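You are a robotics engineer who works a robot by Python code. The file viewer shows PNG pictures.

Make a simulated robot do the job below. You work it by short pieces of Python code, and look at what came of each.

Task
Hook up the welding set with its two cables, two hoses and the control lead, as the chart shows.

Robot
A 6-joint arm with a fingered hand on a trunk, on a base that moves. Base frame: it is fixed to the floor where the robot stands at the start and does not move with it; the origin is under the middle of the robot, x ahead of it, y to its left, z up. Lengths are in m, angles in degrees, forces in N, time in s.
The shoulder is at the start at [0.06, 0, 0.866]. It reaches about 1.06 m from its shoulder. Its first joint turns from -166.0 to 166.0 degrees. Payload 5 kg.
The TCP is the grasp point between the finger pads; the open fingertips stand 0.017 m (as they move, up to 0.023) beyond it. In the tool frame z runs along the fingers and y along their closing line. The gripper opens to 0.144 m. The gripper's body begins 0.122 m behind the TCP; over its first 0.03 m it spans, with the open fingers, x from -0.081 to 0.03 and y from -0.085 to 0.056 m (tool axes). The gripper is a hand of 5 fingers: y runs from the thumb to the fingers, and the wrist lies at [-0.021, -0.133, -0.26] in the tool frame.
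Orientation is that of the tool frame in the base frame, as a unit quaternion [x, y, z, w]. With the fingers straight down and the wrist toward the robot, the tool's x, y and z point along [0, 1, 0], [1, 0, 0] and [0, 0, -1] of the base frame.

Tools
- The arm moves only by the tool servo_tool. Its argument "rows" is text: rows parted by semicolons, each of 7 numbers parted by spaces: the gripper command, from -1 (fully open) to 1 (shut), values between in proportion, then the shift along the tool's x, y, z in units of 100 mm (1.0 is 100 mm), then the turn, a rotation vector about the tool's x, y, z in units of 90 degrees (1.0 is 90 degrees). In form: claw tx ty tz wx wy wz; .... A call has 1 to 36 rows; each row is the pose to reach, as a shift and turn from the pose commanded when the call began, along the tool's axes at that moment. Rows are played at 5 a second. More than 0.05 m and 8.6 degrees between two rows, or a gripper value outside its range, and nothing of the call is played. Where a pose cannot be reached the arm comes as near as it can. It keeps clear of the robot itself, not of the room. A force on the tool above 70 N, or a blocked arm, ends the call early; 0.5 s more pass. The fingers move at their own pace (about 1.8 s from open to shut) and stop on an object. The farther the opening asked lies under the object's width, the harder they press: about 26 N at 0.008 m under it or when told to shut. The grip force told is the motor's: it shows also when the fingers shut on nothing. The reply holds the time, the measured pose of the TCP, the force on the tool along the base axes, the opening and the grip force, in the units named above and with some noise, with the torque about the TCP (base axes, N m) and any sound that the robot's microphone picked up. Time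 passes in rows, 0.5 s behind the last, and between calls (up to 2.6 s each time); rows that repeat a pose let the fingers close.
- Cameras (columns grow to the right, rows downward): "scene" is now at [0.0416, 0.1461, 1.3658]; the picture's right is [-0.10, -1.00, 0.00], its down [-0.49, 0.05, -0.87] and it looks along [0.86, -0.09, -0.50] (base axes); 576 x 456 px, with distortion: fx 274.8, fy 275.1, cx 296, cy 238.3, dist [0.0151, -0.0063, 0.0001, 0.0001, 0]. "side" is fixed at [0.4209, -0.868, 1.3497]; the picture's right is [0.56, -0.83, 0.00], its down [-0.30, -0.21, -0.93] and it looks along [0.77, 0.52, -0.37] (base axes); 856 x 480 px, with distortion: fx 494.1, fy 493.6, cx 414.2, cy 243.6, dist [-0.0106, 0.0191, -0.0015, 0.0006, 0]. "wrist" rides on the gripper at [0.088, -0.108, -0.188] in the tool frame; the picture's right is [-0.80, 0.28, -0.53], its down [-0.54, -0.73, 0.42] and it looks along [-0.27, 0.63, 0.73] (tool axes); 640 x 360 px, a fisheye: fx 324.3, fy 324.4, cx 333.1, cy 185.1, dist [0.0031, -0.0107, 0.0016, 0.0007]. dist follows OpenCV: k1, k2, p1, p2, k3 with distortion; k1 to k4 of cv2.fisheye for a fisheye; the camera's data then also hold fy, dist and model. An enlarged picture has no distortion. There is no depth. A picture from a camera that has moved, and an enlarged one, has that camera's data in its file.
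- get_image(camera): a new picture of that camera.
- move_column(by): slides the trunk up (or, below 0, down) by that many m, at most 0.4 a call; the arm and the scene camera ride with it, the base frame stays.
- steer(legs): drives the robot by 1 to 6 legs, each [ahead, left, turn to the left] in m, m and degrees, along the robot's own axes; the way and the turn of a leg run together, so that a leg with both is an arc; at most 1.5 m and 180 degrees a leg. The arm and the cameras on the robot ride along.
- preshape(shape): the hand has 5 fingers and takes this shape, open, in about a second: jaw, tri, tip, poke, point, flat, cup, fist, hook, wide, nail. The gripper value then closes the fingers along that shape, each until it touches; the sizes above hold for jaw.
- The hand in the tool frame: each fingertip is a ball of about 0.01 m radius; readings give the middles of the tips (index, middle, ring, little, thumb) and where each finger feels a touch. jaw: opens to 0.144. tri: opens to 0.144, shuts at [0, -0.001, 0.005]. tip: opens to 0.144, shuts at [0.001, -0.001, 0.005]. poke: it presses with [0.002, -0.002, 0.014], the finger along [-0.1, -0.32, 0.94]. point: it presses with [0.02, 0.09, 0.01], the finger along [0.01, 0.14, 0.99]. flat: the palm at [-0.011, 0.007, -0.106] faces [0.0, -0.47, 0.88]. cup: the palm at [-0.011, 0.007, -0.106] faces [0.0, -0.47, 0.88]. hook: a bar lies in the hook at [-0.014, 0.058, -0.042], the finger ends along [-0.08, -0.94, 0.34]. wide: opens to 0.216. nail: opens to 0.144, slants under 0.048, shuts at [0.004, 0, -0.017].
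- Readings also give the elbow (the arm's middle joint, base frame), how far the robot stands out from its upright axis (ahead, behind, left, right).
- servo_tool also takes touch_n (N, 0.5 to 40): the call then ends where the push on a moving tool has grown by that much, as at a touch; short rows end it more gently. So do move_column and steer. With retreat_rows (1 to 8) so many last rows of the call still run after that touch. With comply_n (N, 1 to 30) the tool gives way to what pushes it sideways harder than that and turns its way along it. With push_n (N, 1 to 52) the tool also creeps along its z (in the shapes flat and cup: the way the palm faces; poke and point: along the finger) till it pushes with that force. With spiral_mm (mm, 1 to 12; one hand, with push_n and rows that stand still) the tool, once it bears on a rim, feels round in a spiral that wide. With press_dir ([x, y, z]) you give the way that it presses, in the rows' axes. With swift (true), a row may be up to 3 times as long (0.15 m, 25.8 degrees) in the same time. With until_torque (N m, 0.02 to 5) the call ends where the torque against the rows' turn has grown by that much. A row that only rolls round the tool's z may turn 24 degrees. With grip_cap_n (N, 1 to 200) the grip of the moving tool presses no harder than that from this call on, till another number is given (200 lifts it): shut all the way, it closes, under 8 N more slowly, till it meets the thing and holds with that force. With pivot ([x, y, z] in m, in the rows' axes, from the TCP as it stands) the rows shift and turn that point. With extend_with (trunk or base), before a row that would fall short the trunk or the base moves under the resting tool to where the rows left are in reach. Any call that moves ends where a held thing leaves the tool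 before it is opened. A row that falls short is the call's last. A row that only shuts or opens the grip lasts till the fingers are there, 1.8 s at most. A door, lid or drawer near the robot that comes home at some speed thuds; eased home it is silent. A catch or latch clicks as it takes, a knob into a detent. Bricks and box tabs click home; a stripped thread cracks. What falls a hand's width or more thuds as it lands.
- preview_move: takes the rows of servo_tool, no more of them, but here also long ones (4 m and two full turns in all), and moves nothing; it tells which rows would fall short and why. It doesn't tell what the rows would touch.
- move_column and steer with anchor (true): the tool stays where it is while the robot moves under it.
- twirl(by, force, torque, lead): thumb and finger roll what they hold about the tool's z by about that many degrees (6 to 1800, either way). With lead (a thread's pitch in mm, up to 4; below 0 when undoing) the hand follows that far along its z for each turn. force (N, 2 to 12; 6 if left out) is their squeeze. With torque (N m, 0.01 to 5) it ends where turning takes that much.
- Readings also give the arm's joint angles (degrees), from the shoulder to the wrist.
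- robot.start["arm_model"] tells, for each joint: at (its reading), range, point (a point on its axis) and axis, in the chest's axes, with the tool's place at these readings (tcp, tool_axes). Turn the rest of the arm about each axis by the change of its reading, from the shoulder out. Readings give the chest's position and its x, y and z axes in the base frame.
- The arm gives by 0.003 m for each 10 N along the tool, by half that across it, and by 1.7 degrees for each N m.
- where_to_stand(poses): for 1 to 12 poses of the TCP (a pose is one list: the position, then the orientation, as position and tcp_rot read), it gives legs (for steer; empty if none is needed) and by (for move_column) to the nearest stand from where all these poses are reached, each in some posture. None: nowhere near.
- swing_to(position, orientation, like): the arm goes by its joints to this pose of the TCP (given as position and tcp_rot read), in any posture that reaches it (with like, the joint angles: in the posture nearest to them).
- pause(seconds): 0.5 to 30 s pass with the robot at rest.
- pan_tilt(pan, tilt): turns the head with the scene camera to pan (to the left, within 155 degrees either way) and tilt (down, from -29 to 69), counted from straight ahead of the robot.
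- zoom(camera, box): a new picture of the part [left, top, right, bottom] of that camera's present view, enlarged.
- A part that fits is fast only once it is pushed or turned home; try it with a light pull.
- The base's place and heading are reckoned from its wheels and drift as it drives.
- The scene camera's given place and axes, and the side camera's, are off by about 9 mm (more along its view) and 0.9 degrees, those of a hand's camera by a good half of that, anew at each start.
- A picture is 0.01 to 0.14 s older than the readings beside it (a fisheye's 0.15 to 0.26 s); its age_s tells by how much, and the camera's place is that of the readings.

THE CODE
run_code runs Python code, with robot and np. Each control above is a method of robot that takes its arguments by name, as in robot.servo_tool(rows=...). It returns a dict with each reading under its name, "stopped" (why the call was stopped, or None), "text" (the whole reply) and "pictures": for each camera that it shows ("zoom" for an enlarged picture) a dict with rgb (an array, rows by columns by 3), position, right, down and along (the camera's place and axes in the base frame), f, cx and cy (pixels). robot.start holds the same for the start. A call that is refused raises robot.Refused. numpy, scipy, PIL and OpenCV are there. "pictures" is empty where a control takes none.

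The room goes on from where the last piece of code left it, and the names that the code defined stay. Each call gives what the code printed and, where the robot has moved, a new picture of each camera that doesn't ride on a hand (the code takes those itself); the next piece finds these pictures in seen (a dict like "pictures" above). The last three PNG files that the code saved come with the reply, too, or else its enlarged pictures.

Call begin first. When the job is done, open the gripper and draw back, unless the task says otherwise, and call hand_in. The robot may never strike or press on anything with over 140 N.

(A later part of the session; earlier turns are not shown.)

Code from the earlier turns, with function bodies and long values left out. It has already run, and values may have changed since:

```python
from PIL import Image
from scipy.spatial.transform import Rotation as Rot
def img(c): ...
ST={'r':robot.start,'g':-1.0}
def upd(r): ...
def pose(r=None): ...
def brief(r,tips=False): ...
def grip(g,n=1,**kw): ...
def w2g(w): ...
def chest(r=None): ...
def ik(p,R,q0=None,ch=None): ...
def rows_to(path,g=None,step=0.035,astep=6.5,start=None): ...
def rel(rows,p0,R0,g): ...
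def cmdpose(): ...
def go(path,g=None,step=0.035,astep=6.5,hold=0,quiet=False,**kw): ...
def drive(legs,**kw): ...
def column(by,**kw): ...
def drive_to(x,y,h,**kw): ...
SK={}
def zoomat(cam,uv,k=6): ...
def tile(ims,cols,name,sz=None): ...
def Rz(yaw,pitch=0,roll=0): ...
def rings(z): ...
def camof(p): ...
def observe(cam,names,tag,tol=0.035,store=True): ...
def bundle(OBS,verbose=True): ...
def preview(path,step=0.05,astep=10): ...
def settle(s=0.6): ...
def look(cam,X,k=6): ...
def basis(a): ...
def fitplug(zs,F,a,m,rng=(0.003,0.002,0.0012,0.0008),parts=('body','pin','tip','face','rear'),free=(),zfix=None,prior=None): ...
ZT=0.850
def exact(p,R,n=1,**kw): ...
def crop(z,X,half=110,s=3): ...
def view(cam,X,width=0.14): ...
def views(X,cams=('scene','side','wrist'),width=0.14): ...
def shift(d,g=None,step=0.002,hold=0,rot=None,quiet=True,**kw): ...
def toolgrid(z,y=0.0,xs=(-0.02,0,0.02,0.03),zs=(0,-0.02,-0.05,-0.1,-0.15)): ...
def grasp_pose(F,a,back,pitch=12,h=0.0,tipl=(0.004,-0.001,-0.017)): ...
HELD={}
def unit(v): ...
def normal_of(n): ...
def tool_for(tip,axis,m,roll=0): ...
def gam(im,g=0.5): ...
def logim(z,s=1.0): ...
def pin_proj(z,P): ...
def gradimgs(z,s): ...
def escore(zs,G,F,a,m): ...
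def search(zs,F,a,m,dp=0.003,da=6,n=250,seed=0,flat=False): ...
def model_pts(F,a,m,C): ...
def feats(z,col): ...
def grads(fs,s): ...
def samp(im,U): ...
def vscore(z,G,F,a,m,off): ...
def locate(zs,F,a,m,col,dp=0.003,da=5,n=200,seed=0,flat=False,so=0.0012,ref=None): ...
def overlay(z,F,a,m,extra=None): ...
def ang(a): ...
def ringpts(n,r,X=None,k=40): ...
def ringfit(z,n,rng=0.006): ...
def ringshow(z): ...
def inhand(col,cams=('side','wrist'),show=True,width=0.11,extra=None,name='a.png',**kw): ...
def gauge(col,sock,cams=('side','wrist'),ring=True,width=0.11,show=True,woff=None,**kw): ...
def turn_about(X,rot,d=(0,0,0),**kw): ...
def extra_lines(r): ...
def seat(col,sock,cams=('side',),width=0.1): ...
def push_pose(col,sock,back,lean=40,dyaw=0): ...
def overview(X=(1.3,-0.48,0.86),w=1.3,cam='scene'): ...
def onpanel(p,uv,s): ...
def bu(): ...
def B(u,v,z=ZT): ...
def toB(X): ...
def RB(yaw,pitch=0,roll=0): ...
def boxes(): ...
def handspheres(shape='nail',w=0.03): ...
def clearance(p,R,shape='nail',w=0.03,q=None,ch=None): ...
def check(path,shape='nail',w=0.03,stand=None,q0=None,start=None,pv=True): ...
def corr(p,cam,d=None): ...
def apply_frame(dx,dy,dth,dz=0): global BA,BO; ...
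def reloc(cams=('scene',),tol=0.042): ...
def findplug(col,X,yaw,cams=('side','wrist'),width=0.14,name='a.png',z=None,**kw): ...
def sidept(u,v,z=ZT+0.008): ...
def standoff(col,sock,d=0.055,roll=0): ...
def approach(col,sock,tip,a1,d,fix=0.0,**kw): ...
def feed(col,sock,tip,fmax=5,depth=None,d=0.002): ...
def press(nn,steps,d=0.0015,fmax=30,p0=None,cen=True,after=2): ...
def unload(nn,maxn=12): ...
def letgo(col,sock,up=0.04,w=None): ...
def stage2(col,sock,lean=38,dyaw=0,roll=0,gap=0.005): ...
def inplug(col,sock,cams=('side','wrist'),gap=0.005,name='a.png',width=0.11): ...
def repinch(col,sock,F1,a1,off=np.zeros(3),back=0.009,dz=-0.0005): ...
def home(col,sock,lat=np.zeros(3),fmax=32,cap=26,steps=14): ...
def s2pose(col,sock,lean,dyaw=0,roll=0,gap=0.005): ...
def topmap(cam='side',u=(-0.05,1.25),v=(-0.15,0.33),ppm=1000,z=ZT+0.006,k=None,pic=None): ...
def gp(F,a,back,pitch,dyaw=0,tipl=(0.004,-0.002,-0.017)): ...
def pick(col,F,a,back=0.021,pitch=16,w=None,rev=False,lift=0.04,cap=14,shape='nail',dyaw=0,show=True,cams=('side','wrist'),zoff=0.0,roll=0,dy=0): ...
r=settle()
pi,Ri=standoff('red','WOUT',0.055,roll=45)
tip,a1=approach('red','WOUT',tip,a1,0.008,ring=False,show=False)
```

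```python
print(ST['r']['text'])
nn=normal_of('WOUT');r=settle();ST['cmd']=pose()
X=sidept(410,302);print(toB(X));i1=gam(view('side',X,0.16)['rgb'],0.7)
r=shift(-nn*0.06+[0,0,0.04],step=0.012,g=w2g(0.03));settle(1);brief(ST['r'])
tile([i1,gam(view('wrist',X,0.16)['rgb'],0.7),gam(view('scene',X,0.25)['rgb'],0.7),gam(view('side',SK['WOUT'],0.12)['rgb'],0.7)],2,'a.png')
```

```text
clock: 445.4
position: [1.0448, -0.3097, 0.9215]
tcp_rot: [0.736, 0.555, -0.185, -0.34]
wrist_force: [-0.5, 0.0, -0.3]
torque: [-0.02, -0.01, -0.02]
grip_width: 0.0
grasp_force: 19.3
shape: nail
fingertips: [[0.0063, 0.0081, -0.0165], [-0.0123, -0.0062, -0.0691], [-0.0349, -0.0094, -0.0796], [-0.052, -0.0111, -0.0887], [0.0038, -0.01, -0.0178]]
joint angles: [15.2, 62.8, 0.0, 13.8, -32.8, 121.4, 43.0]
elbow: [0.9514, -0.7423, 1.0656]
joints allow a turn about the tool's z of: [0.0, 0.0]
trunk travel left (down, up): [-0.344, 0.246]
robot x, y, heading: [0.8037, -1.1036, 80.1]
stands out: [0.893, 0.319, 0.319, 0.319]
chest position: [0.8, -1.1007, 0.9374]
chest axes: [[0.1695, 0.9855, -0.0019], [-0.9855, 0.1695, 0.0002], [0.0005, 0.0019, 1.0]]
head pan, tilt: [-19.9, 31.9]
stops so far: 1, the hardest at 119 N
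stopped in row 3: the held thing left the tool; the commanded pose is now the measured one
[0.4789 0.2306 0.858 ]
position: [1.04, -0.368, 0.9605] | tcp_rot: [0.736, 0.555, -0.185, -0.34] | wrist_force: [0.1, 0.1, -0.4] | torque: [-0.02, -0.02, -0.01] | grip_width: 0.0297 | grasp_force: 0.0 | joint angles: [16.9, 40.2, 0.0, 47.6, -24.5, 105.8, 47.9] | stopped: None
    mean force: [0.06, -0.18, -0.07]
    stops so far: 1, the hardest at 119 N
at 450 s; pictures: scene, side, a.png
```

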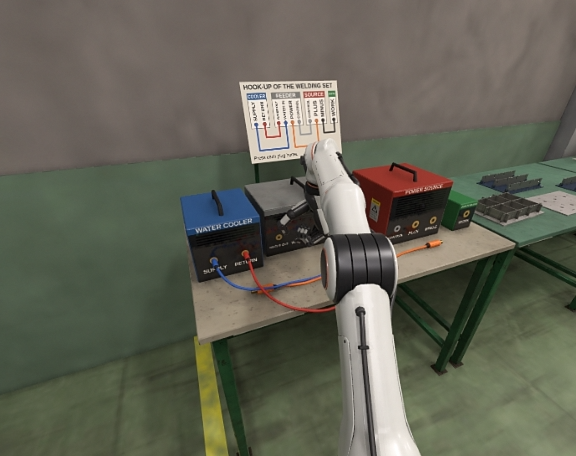

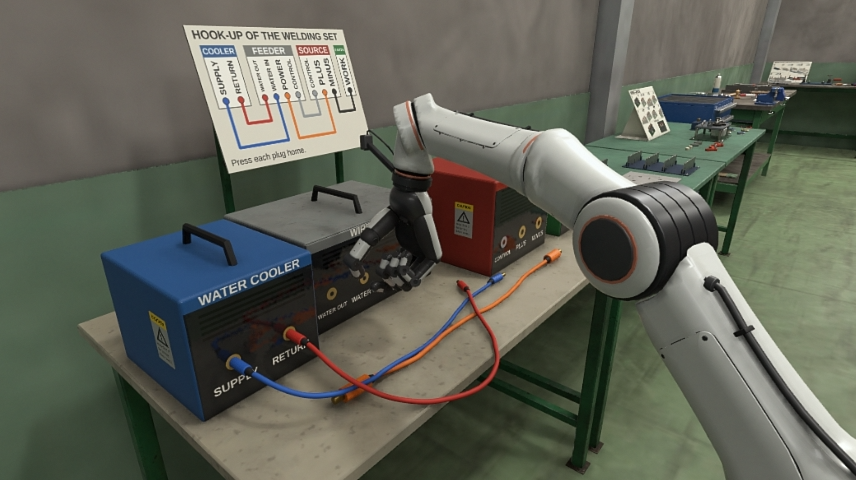

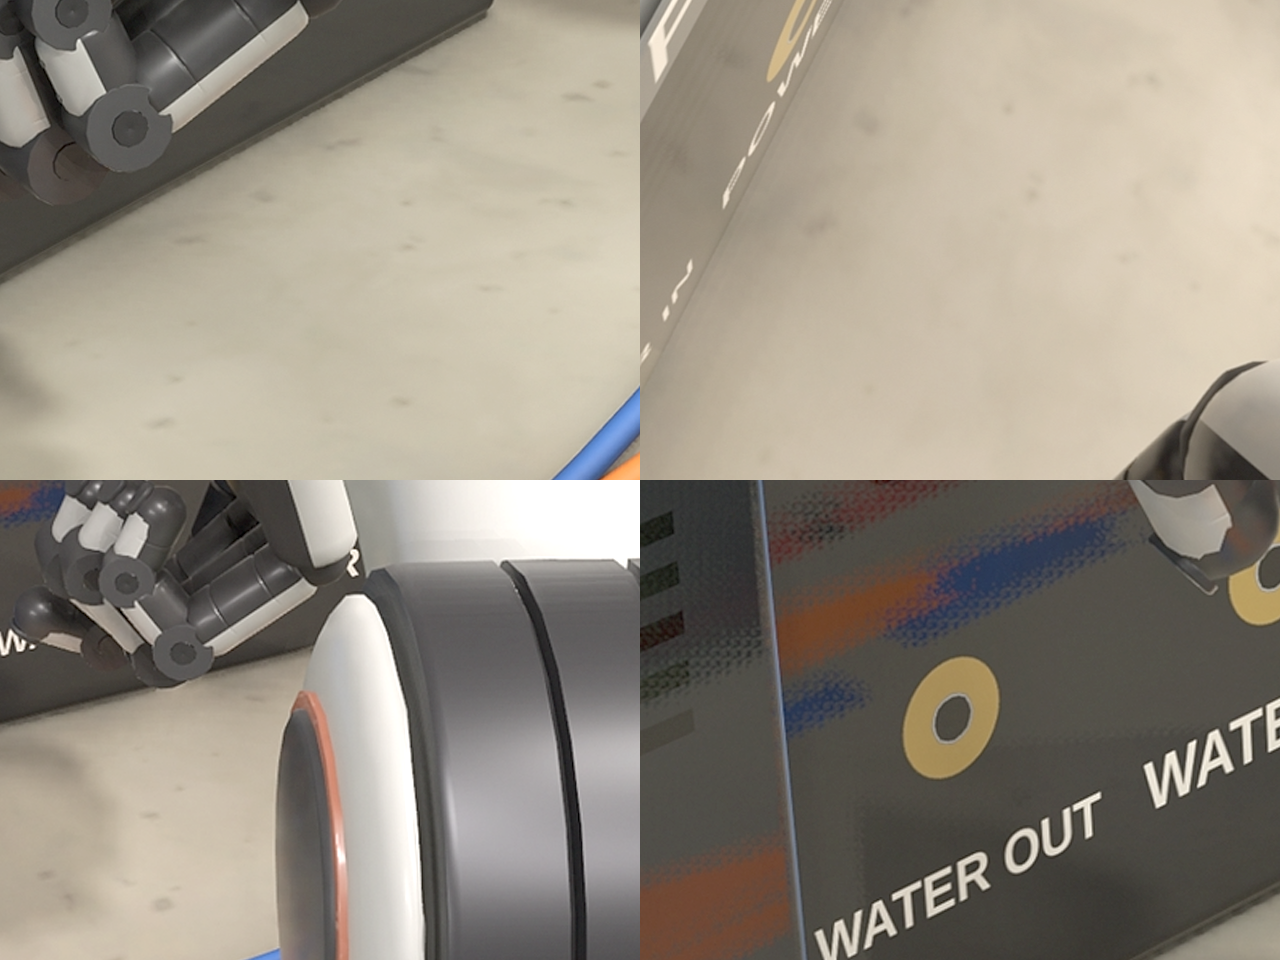

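```python
path=[(B(0.40,0.13,1.03),RB(100,10)),(B(0.50,0.05,1.08),RB(150,0))];check(path);go(path,quiet=True)
drive([[0.07,-0.06,0]]);upd(robot.pan_tilt(pan=-20,tilt=35));settle(1);reloc(('scene','wrist'))
Image.fromarray(topmap('side')).save('a.png')
```

```text
[0.4  0.13 1.03] [  8.  16.  77. -56.  80.  58.] min|j6| 80 maxj4 77 (0.066, 'thumb', 'cooler') 
[0.5  0.05 1.08] [ 31.   9.  78. -16.  66. -22.] min|j6| 63 maxj4 82 (0.14, 'index', 'feeder') 
every row is in reach
[0.8721, -1.0434, 80.4] None
scene r ['WOUT', 'WIN', 'POW', 'CF']
wrist r ['WOUT', 'WIN', 'POW', 'CF']
reloc [-1.2  1. ] -0.33 res 0.51 8
at 458 s; pictures: scene, side, a.png
```

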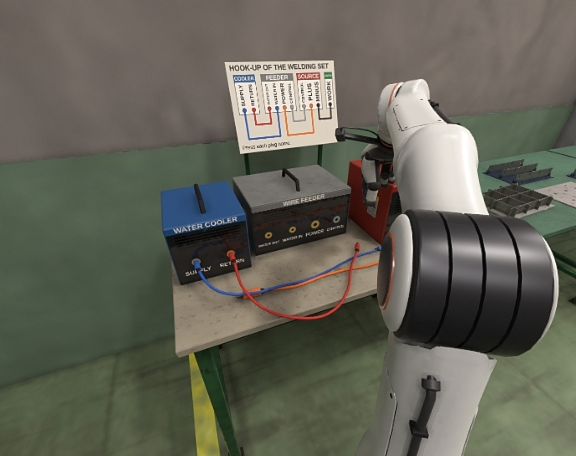

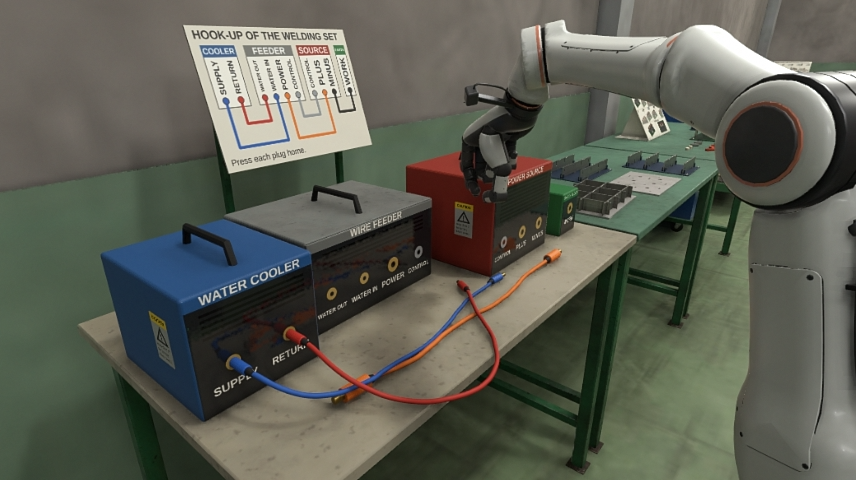

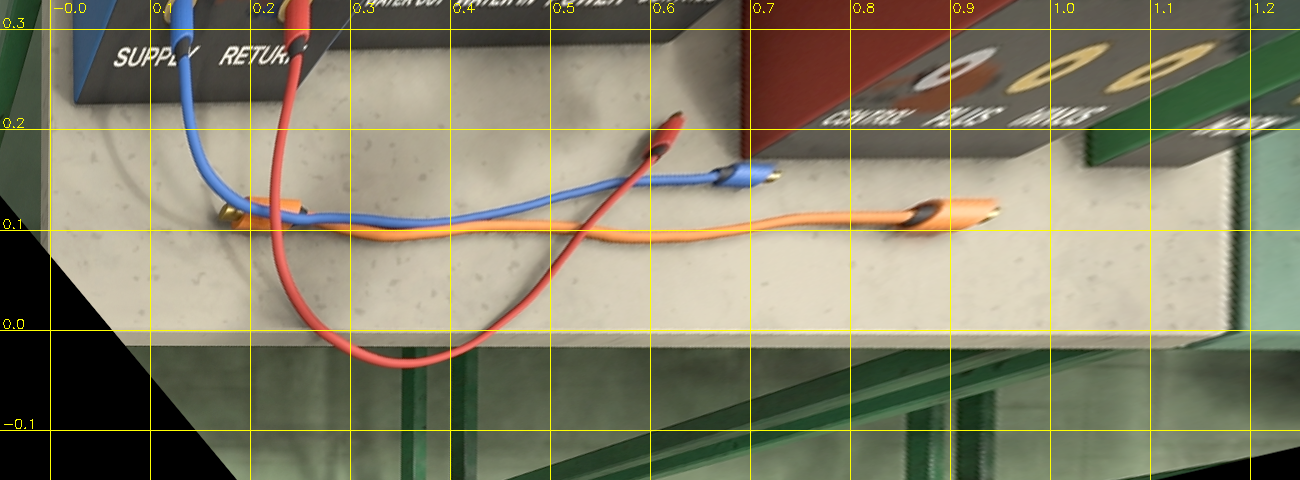

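```python
upd(robot.preshape(shape='tri'));grip(w2g(0.032),grip_cap_n=200)
F,a=findplug('red',B(0.616,0.191),62,cams=('side',),z=ZT+0.01,name=None)
pg,Rg=gp(F,a,0.024,5,0,(0,-0.001,0.005))
path=[(B(0.57,0.11,1.02),RB(100,5)),(pg+[0,0,0.10],Rg),(pg+[0,0,0.035],Rg)];check(path+[(pg,Rg)],'tri')
go(path,quiet=True);settle(1)
F,a=findplug('red',F-a*0.017,62,cams=('side','wrist'),z=ZT+0.01,flat=False,dp=0.002,da=4)
```

```text
red [0.6166 0.2007 0.8571] yaw 55.9 pitch -5.6 (array([0.41]), array([], dtype=float64))
[0.57 0.11 1.02] [ 21.  10.  85. -52.  74.  47.] min|j6| 62 maxj4 86 (0.087, 'index', 'source') 
[0.604 0.18  0.967] [ 17.  45.  41. -79. 122.  61.] min|j6| 81 maxj4 80 (0.042, 'index', 'source') 
[0.604 0.18  0.902] [ 17.  44.  52. -72. 110.  73.] min|j6| 110 maxj4 52 (0.04, 'camera', 'feeder') 
[0.604 0.18  0.867] [ 17.  44.  56. -70. 105.  78.] min|j6| 105 maxj4 56 (0.005, 'camera', 'feeder') 
every row is in reach
red [0.6153 0.1967 0.8595] yaw 56.1 pitch -6.0 (array([0.42, 0.45]), array([-2.6,  0.7]))
at 466 s; pictures: scene, side, a.png
```

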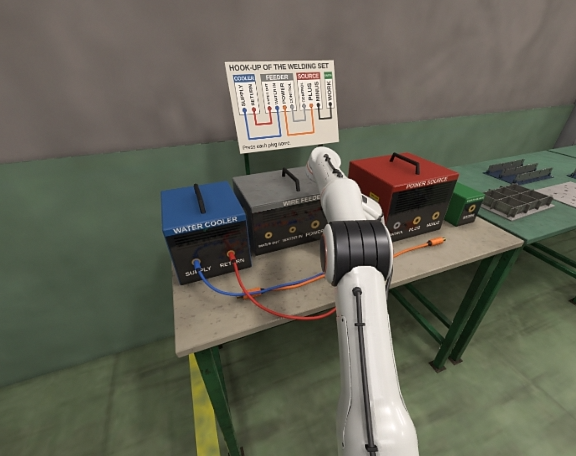

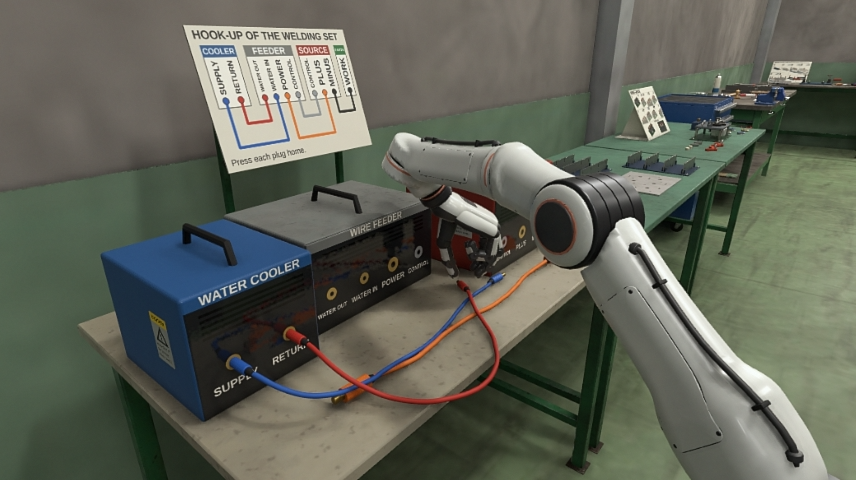

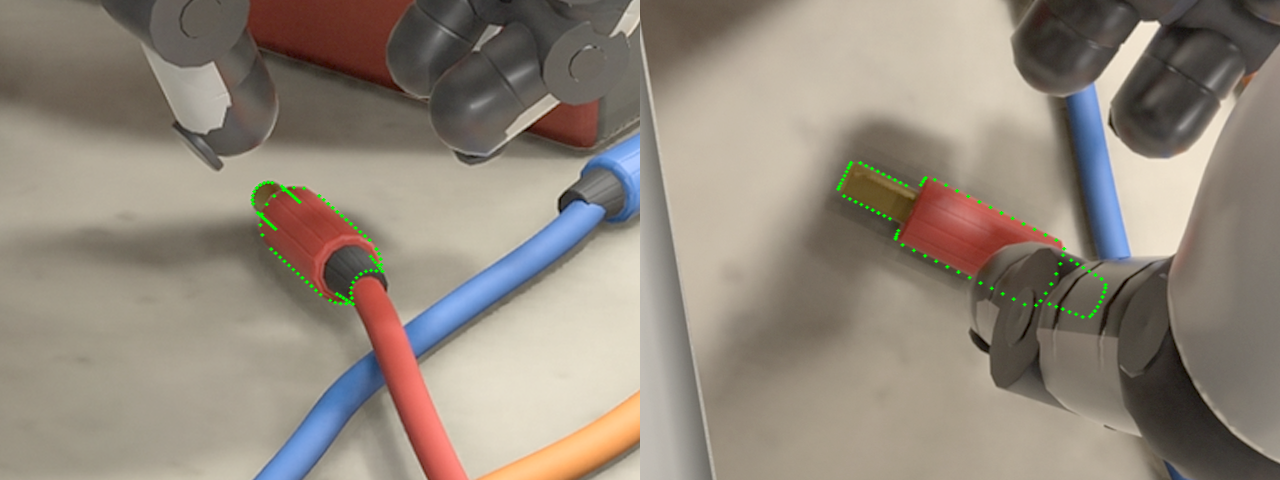

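```python
pick('red',F,a,back=0.0215,pitch=2.5,w=0.025,shape='tri',lift=0.015,cap=20,dy=0.001)
```

```text
err [-0.386   2.309  -0.2952] [-0.06 -0.17  0.15]
down to 2.3 mm [0.43, 0.4, 0.87] None
shut 0.0062 5.0 [[0.0114, 0.0072, 0.0096], [-0.0117, 0.0068, 0.008], None, None, [0.0001, -0.0074, 0.0066]]
None
lifted 0.0061 19.8 [0.13, -0.4, -0.33] [[0.0113, 0.0055, 0.0095], [-0.0121, 0.0077, 0.0079], None, None, [-0.0007, -0.0077, 0.008]]
in hand [0.019  0.0012 0.0149] [0.9775 0.023  0.2097] world [ 1.3279 -0.41    0.871 ] yaw 47.5 pitch -9.3 (array([0.19, 0.26]), array([-1.7,  0.5]))
at 477 s; pictures: scene, side, a.png
```

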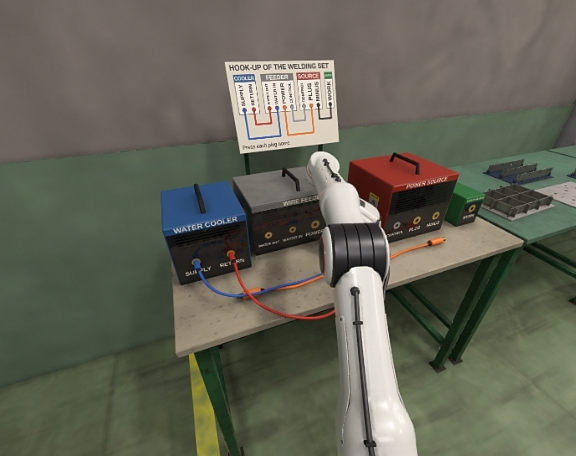

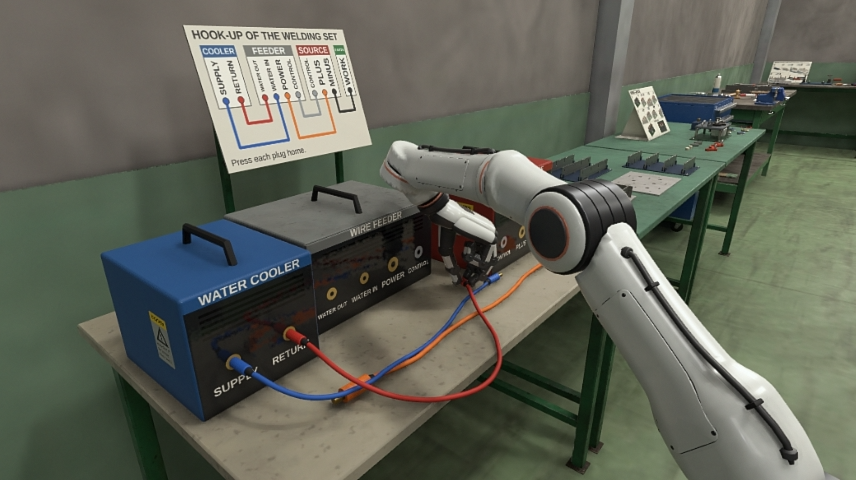

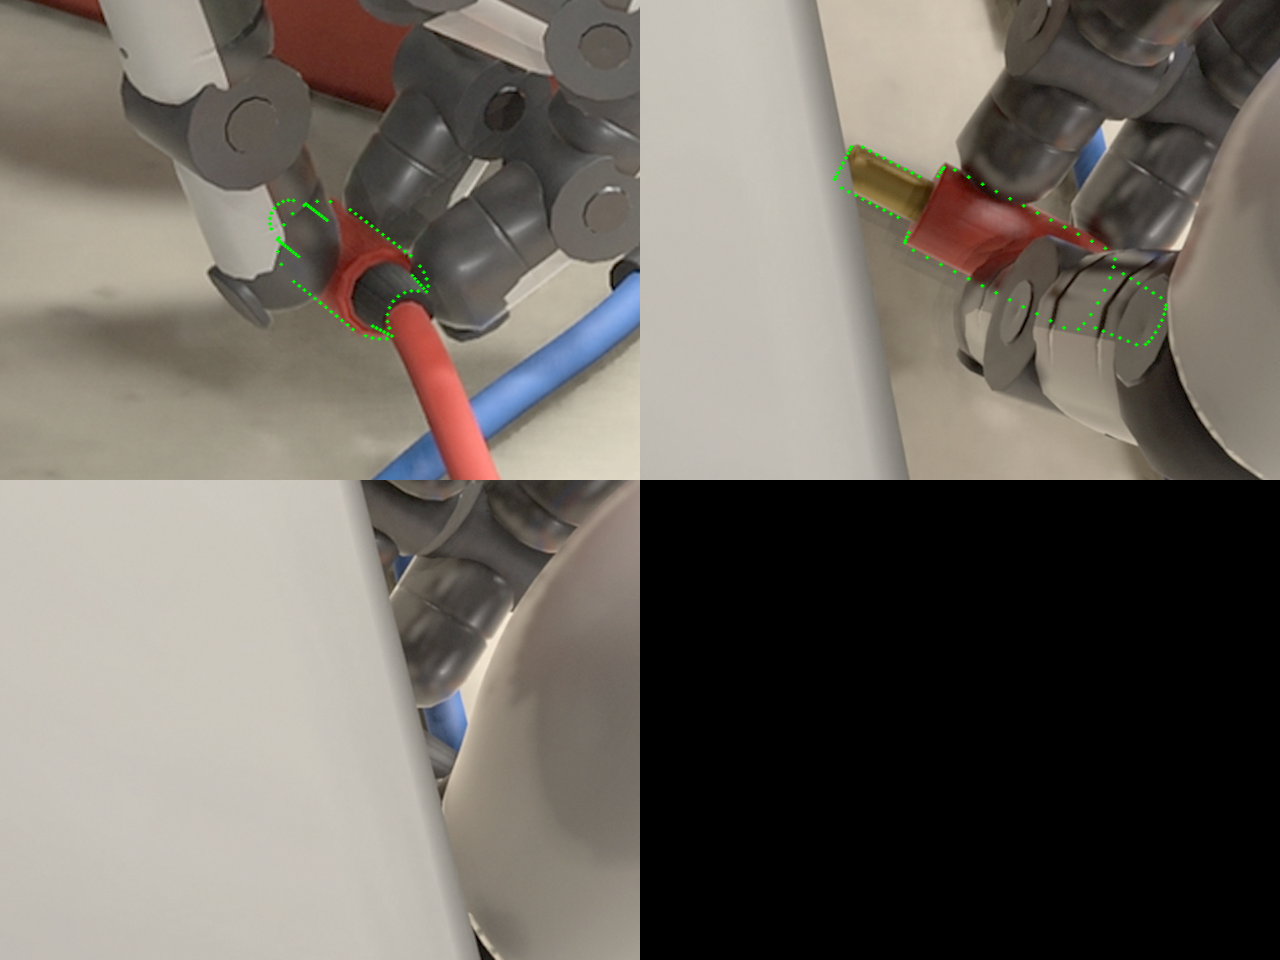

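```python
pi,Ri=standoff('red','WOUT',0.06,roll=30);p,R=pose()
path=[(B(0.57,0.165,0.92),R),(B(0.45,0.17,0.93),RB(85,8)),(pi,Ri)];check(path+[standoff('red','WOUT',-0.012,roll=30)],'tri',0.026)
go(path,step=0.012,astep=3,quiet=True)
for i in range(2): r=settle(2);print(r['grasp_force'],r['grip_width'],r.get('touch'))
tip,a1=gauge('red','WOUT',da=5,n=120)
```

```text
[0.57  0.165 0.92 ] [ 15.  40.  56. -73. 114.  71.] min|j6| 112 maxj4 56 (0.037, 'camera', 'feeder') 
[0.45 0.17 0.93] [  5.  19.  87. -63.  83.  79.] min|j6| 83 maxj4 87 (0.043, 'camera', 'feeder handle') 
[0.324 0.181 0.936] [  8.  15.  87. -28.  78.  64.] min|j6| 78 maxj4 87 (0.068, 'thumb', 'cooler') 
[0.322 0.253 0.936] [  7.  27.  70. -30.  84.  62.] min|j6| 80 maxj4 82 (0.001, 'index', 'feeder') 
every row is in reach
19.4 0.0 None
19.5 0.0 None
ring [ 0.4 -1.4 -0.3] 0.6
tip-socket (right,in,up) mm [110.5 -68.1  -8.8] yaw err -9.4 pitch -4.7 hand [ 0.0212 -0.001   0.0157] [0.9731 0.0726 0.2187] (array([0.03, 0.01]), array([-0., -0.]))
at 486 s; pictures: scene, side, a.png
```

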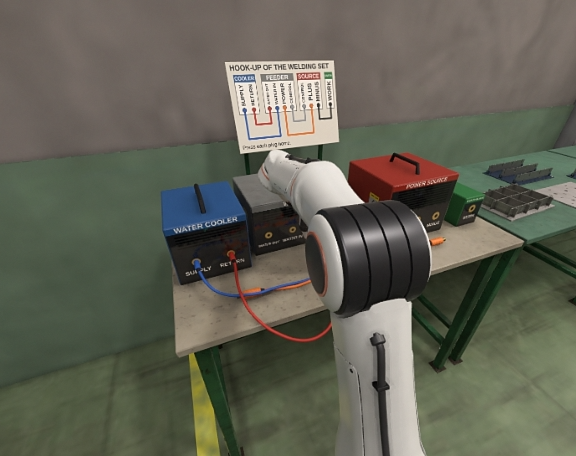

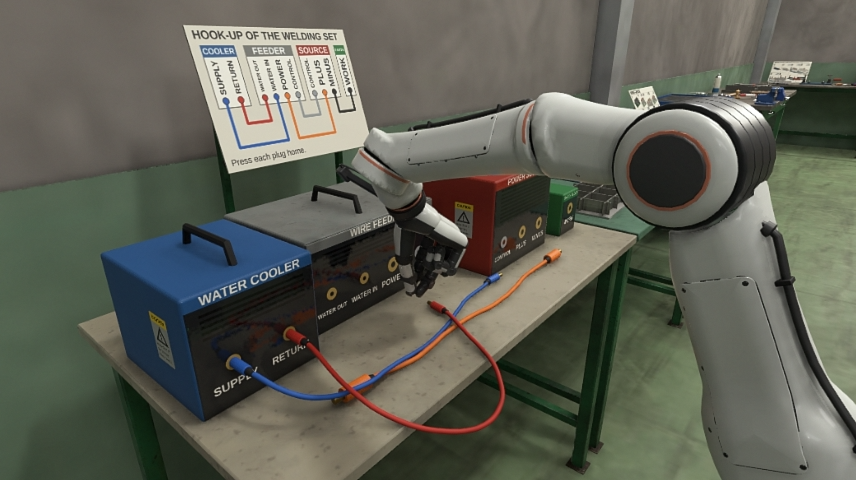

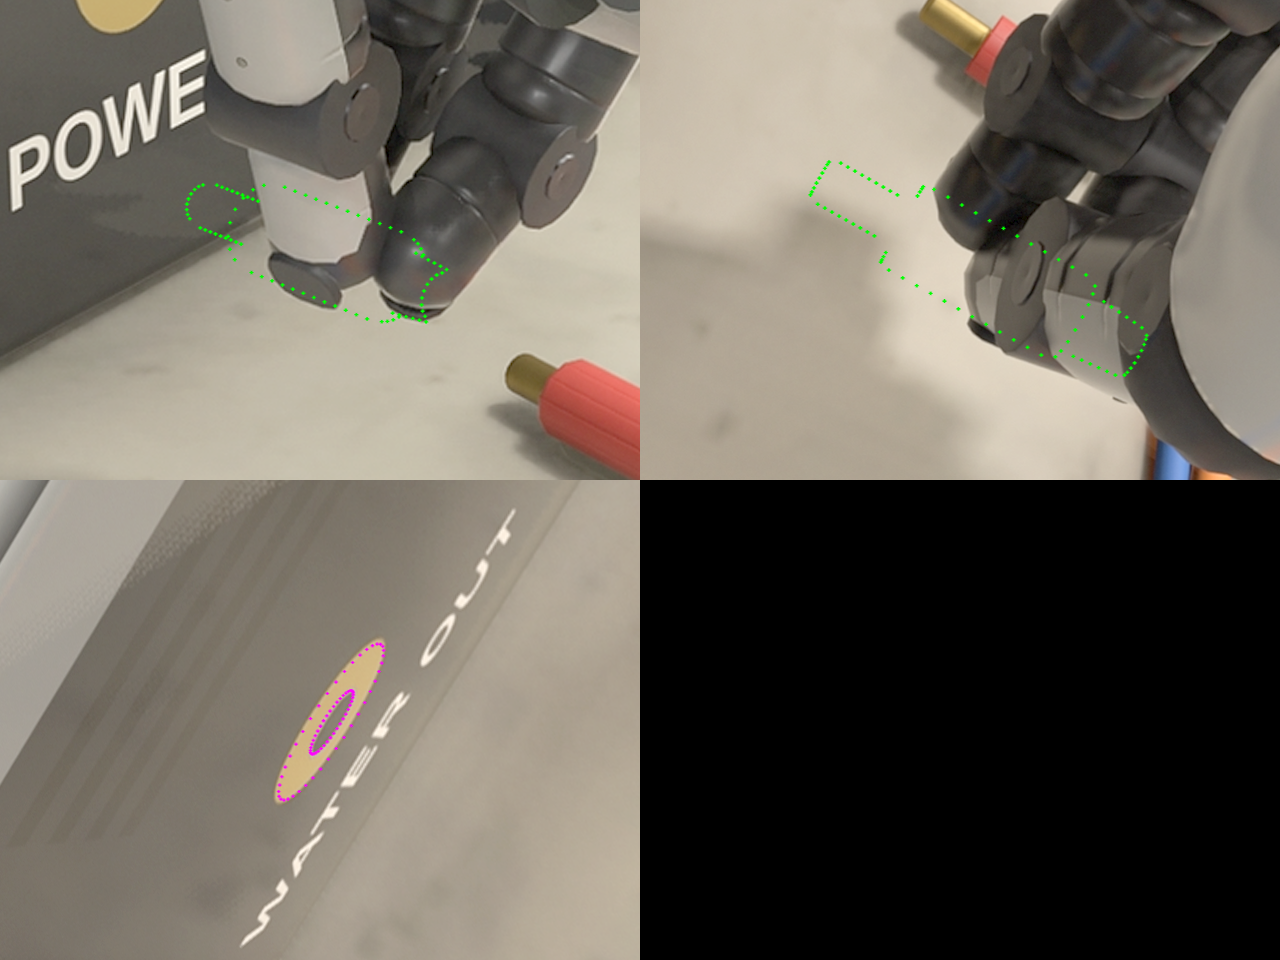

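```python
ST['cmd']=None;shift([0,0,0.03],step=0.01);upd(robot.preshape(shape='nail'));grip(w2g(0.03),grip_cap_n=200)
X=sidept(437,307,ZT+0.01);print(toB(X))
go((X+[0,0,0.04],RB(85,6)),quiet=True);settle(1)
F,a=findplug('red',X,85,z=ZT+0.01,flat=False,dp=0.004,da=6)
pg,Rg=gp(F,a,0.024,5);check([(pg,Rg)],pv=False)
```

```text
[0.4946 0.1719 0.86  ]
red [0.5006 0.1828 0.8613] yaw 75.2 pitch -4.2 (array([0.52, 0.35]), array([-3.6,  1.9]))
[0.496 0.157 0.845] [  9.  27.  87. -64.  82.  88.] min|j6| 81 maxj4 87 (-0.003, 'camera', 'feeder')
at 495 s; pictures: scene, side, a.png
```

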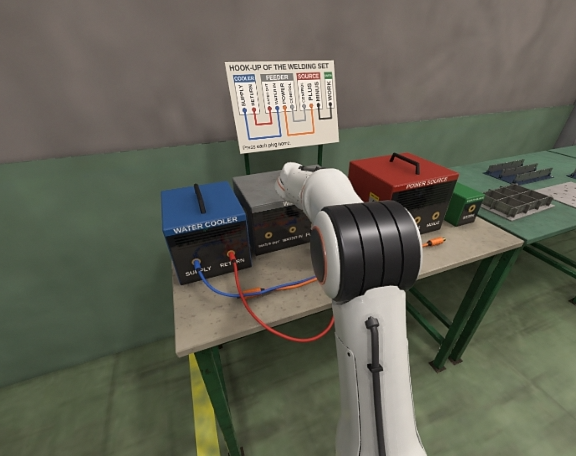

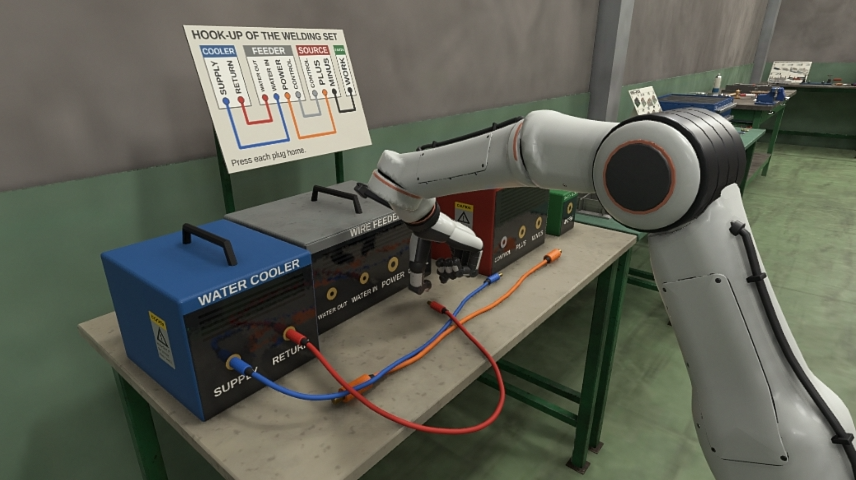

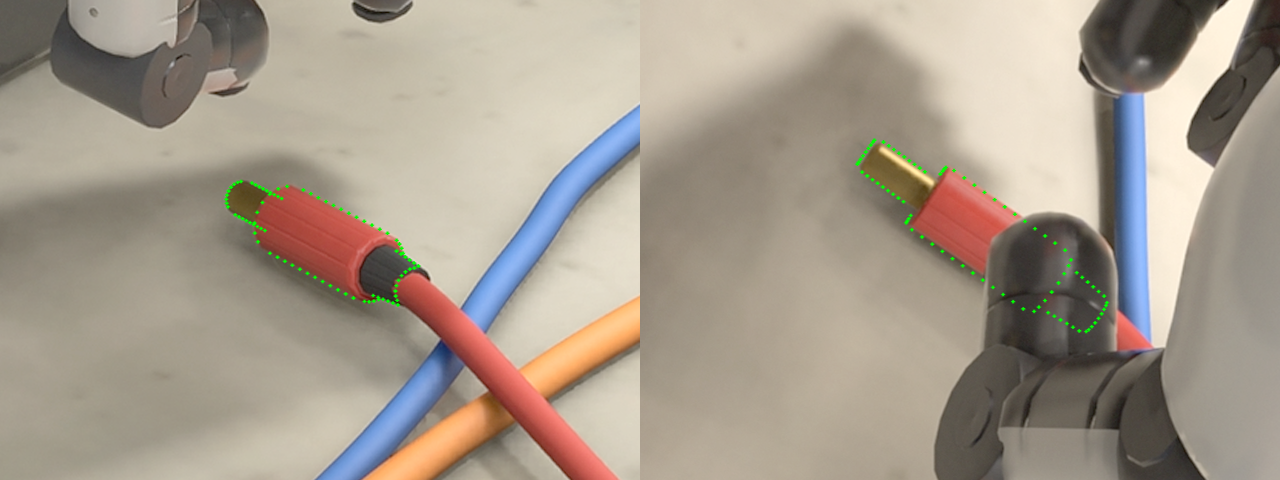

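```python
pg,Rg=gp(F,a,0.024,8,4);check([(pg,Rg)],pv=False)
pick('red',F,a,back=0.024,pitch=8,w=0.027,dyaw=4,lift=0.015,cap=5,show=False)
for cap in (5,9,14,18):
    r=grip(1,5,grip_cap_n=cap);r=settle(1);print(cap,r['grasp_force'],r['grip_width'],r.get('touch'))
inhand('red',n=120)
```

```text
[0.496 0.158 0.845] [  9.  24.  92. -63.  75.  91.] min|j6| 75 maxj4 92 (0.013, 'camera', 'feeder') 
err [-0.0189  0.2675 -1.0088] [ 0.12  0.02 -0.07]
down to -1.1 mm [0.04, 0.13, 0.57] None
shut 0.0108 4.7 [[0.0044, 0.0071, -0.0134], None, None, None, [0.0015, -0.0102, -0.0143]]
None
lifted 0.0101 4.8 [0.41, 0.08, -0.15] [[0.0038, 0.0052, -0.0159], None, None, None, [0.0024, -0.0085, -0.0166]]
5 4.8 0.0102 [[0.004, 0.0072, -0.015], None, None, None, [0.0027, -0.0086, -0.0155]]
9 8.8 0.0101 [[0.0035, 0.0049, -0.0155], None, None, None, [0.0032, -0.0091, -0.0171]]
14 14.4 0.0099 [[0.0032, 0.0069, -0.0148], None, None, None, [0.0027, -0.0088, -0.0171]]
18 18.7 0.0091 [[0.0038, 0.0072, -0.0156], None, None, None, [0.0028, -0.0092, -0.0168]]
in hand [ 0.0282 -0.0032 -0.0135] [0.9867 0.005  0.1624] world [ 1.2139 -0.4083  0.8754] yaw 71.4 pitch -1.4 (array([0.22, 0.45]), array([-3.3,  1. ]))
at 516 s; pictures: scene, side, a.png
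```

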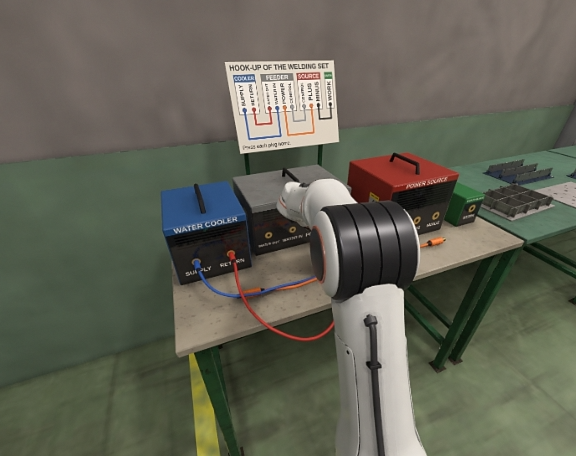

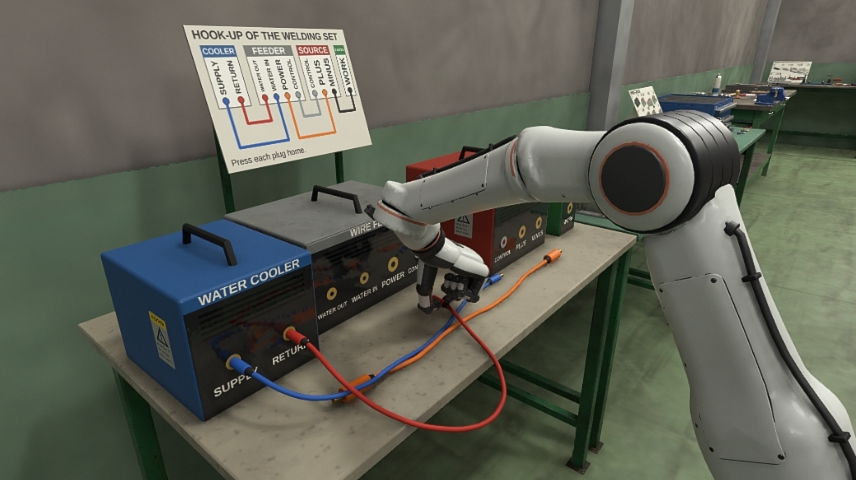

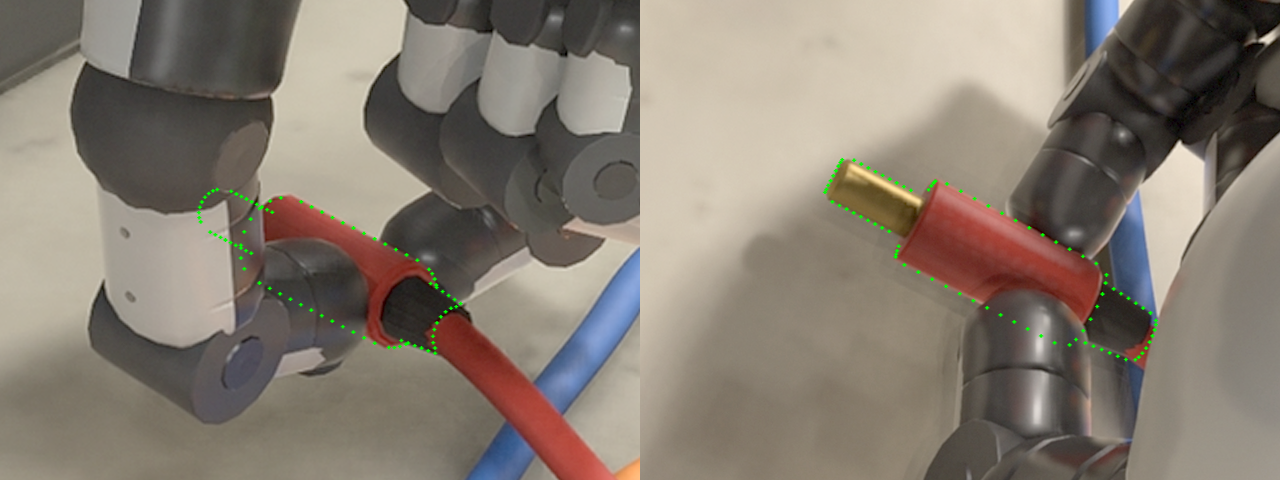

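```python
pi,Ri=standoff('red','WOUT',0.05,roll=22);p,R=pose()
path=[(p+[0,0,0.04],R),(pi,Ri)];check(path+[standoff('red','WOUT',-0.012,roll=22)],'nail',0.024)
r=go(path,step=0.012,astep=3,quiet=True);print(r['stopped']);r=settle(0.8);print(r['grasp_force'],r.get('touch'))
tip,a1=gauge('red','WOUT',da=4,dp=0.002,n=100,show=False)
tip,a1=approach('red','WOUT',tip,a1,0.04,fix=0.5,n=100);print(ST['r']['grasp_force'],ST['r'].get('touch'))
```

```text
[0.498 0.157 0.898] [  9.  21.  88. -63.  81.  84.] min|j6| 78 maxj4 89 (0.033, 'camera', 'feeder') 
[0.316 0.187 0.908] [  3.  18.  87. -38.  78.  71.] min|j6| 78 maxj4 88 (0.046, 'thumb', 'cooler') 
[0.314 0.249 0.908] [  2.  28.  72. -39.  84.  68.] min|j6| 80 maxj4 82 (0.012, 'index', 'feeder') 
every row is in reach
None
18.5 [[0.004, 0.0071, -0.0144], None, None, None, [0.0027, -0.0091, -0.0171]]
ring [ 0.9 -2.3 -0.2] 0.62
tip-socket (right,in,up) mm [ -0.1 -48.3  -2.4] yaw err 3.1 pitch 3.3 hand [ 0.0251 -0.0001 -0.0124] [ 0.9894 -0.0667  0.1292] (array([0.09, 0.51]), array([-0.2, -0.4]))
ring [ 0.1 -2.2 -0.2] 0.52
tip-socket (right,in,up) mm [  0.3 -41.7  -1.4] yaw err 1.4 pitch 1.6 hand [ 0.0254 -0.0003 -0.0116] [ 0.9892 -0.0666  0.1308] (array([0.09, 0.51]), array([ 0.5, -0.7]))
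17.7 [[0.004, 0.0067, -0.0146], None, None, None, [0.003, -0.0089, -0.0172]]
at 523 s; pictures: scene, side, a.png
```

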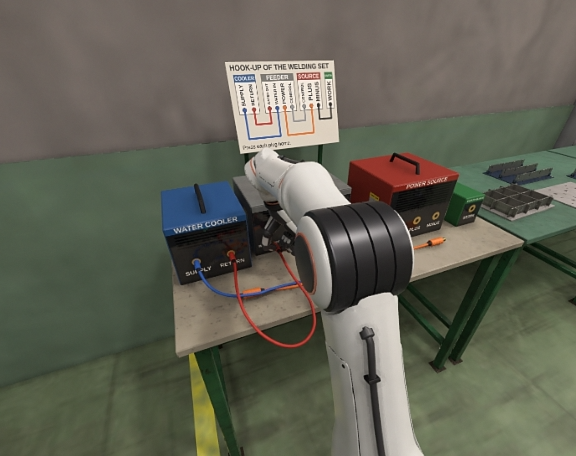

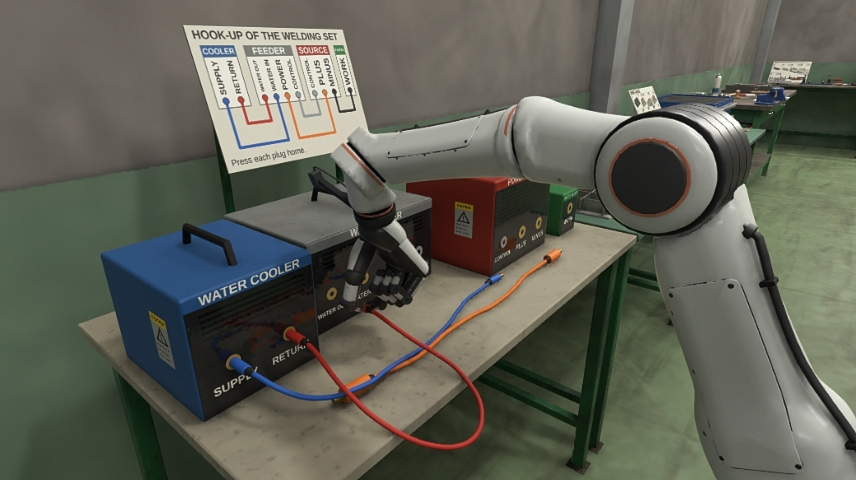

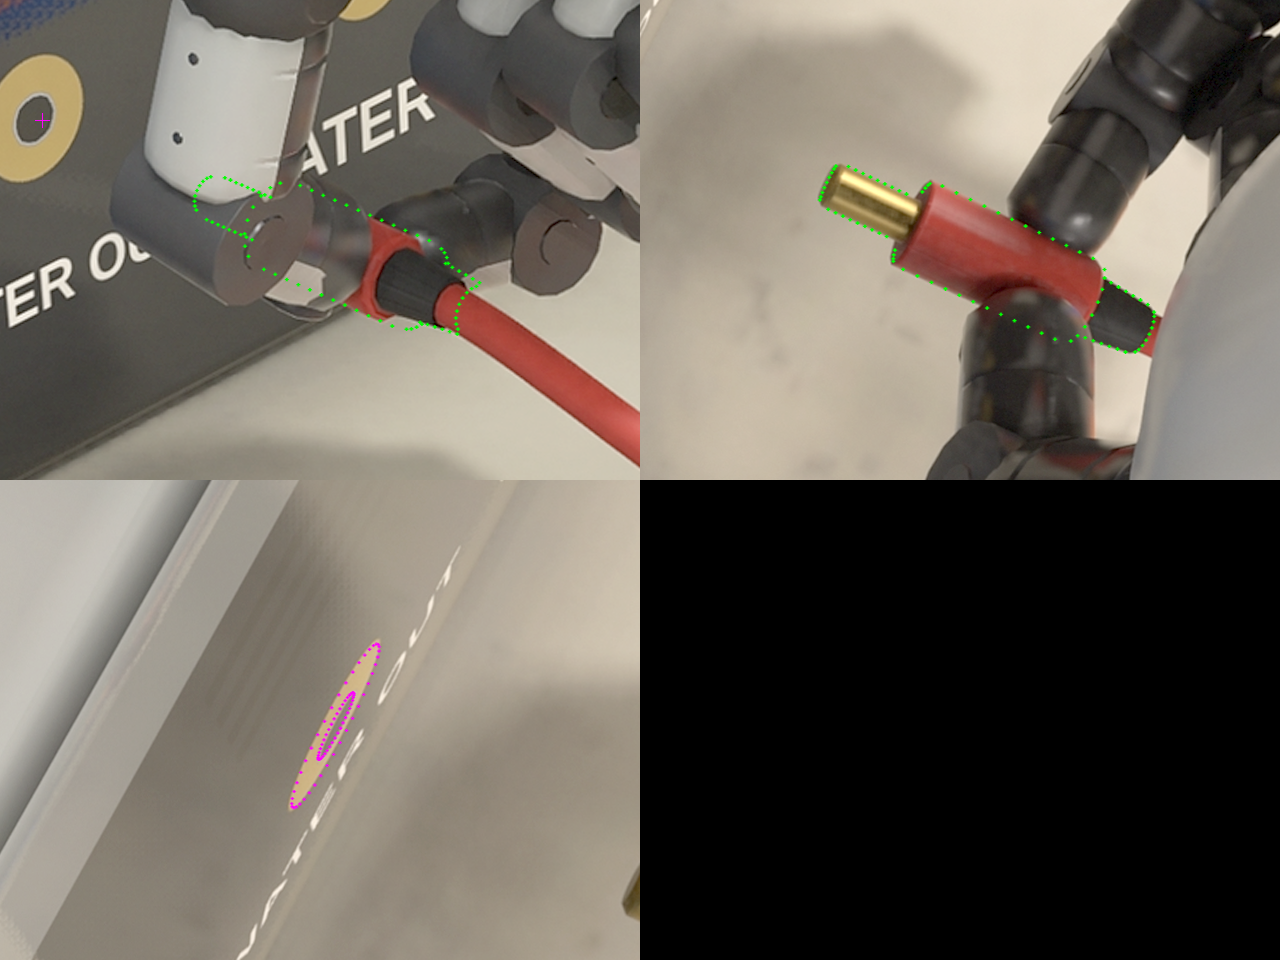

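```python
print(camof(img('side')))
for s in('WOUT','CF','CS','PLUS','WORK','RET'): print(s,ringfit(view('side',SK[s],0.1),s))
nn=normal_of('WOUT');turn_about(tip+HELD['off'],Rot.from_rotvec(nn*np.radians(20)),step=0.004,astep=3);settle(0.8)
tip,a1=gauge('red','WOUT',da=4,dp=0.002,n=100,cams=('side','wrist','scene'))
```

```text
{'position': array([ 0.421 , -0.868 ,  1.3497]), 'right': array([ 0.5596, -0.8287,  0.    ]), 'down': array([-0.3037, -0.2051, -0.9304]), 'along': array([ 0.7711,  0.5207, -0.3664]), 'f': 494.1, 'cx': 414.2, 'cy': 243.6, 'fy': 493.6, 'dist': array([-0.0106,  0.0191, -0.0015,  0.0006,  0.    ]), 'model': 'radial', 'age_s': 0.103}
WOUT (array([-0.0008,  0.0011,  0.0004]), 0.59)
CF (array([0.    , 0.0004, 0.0006]), 0.36)
CS (array([ 0.0003, -0.0001,  0.0007]), 0.5)
PLUS (array([-0.0003, -0.0002, -0.0009]), 0.39)
WORK (array([ 0.0005, -0.0006,  0.001 ]), 0.38)
RET (array([-0.0008,  0.001 ,  0.0004]), 0.24)
ring [ 1.5 -1.4 -0.5] 0.52
tip-socket (right,in,up) mm [ -2.  -40.4   2. ] yaw err 1.1 pitch 2.7 hand [ 0.0276 -0.0021 -0.0124] [ 0.9896 -0.0703  0.1259] (array([0.3 , 0.4 , 0.18]), array([-1.6, -0.8,  0.5, -0.5]))
at 526 s; pictures: scene, side, a.png
```

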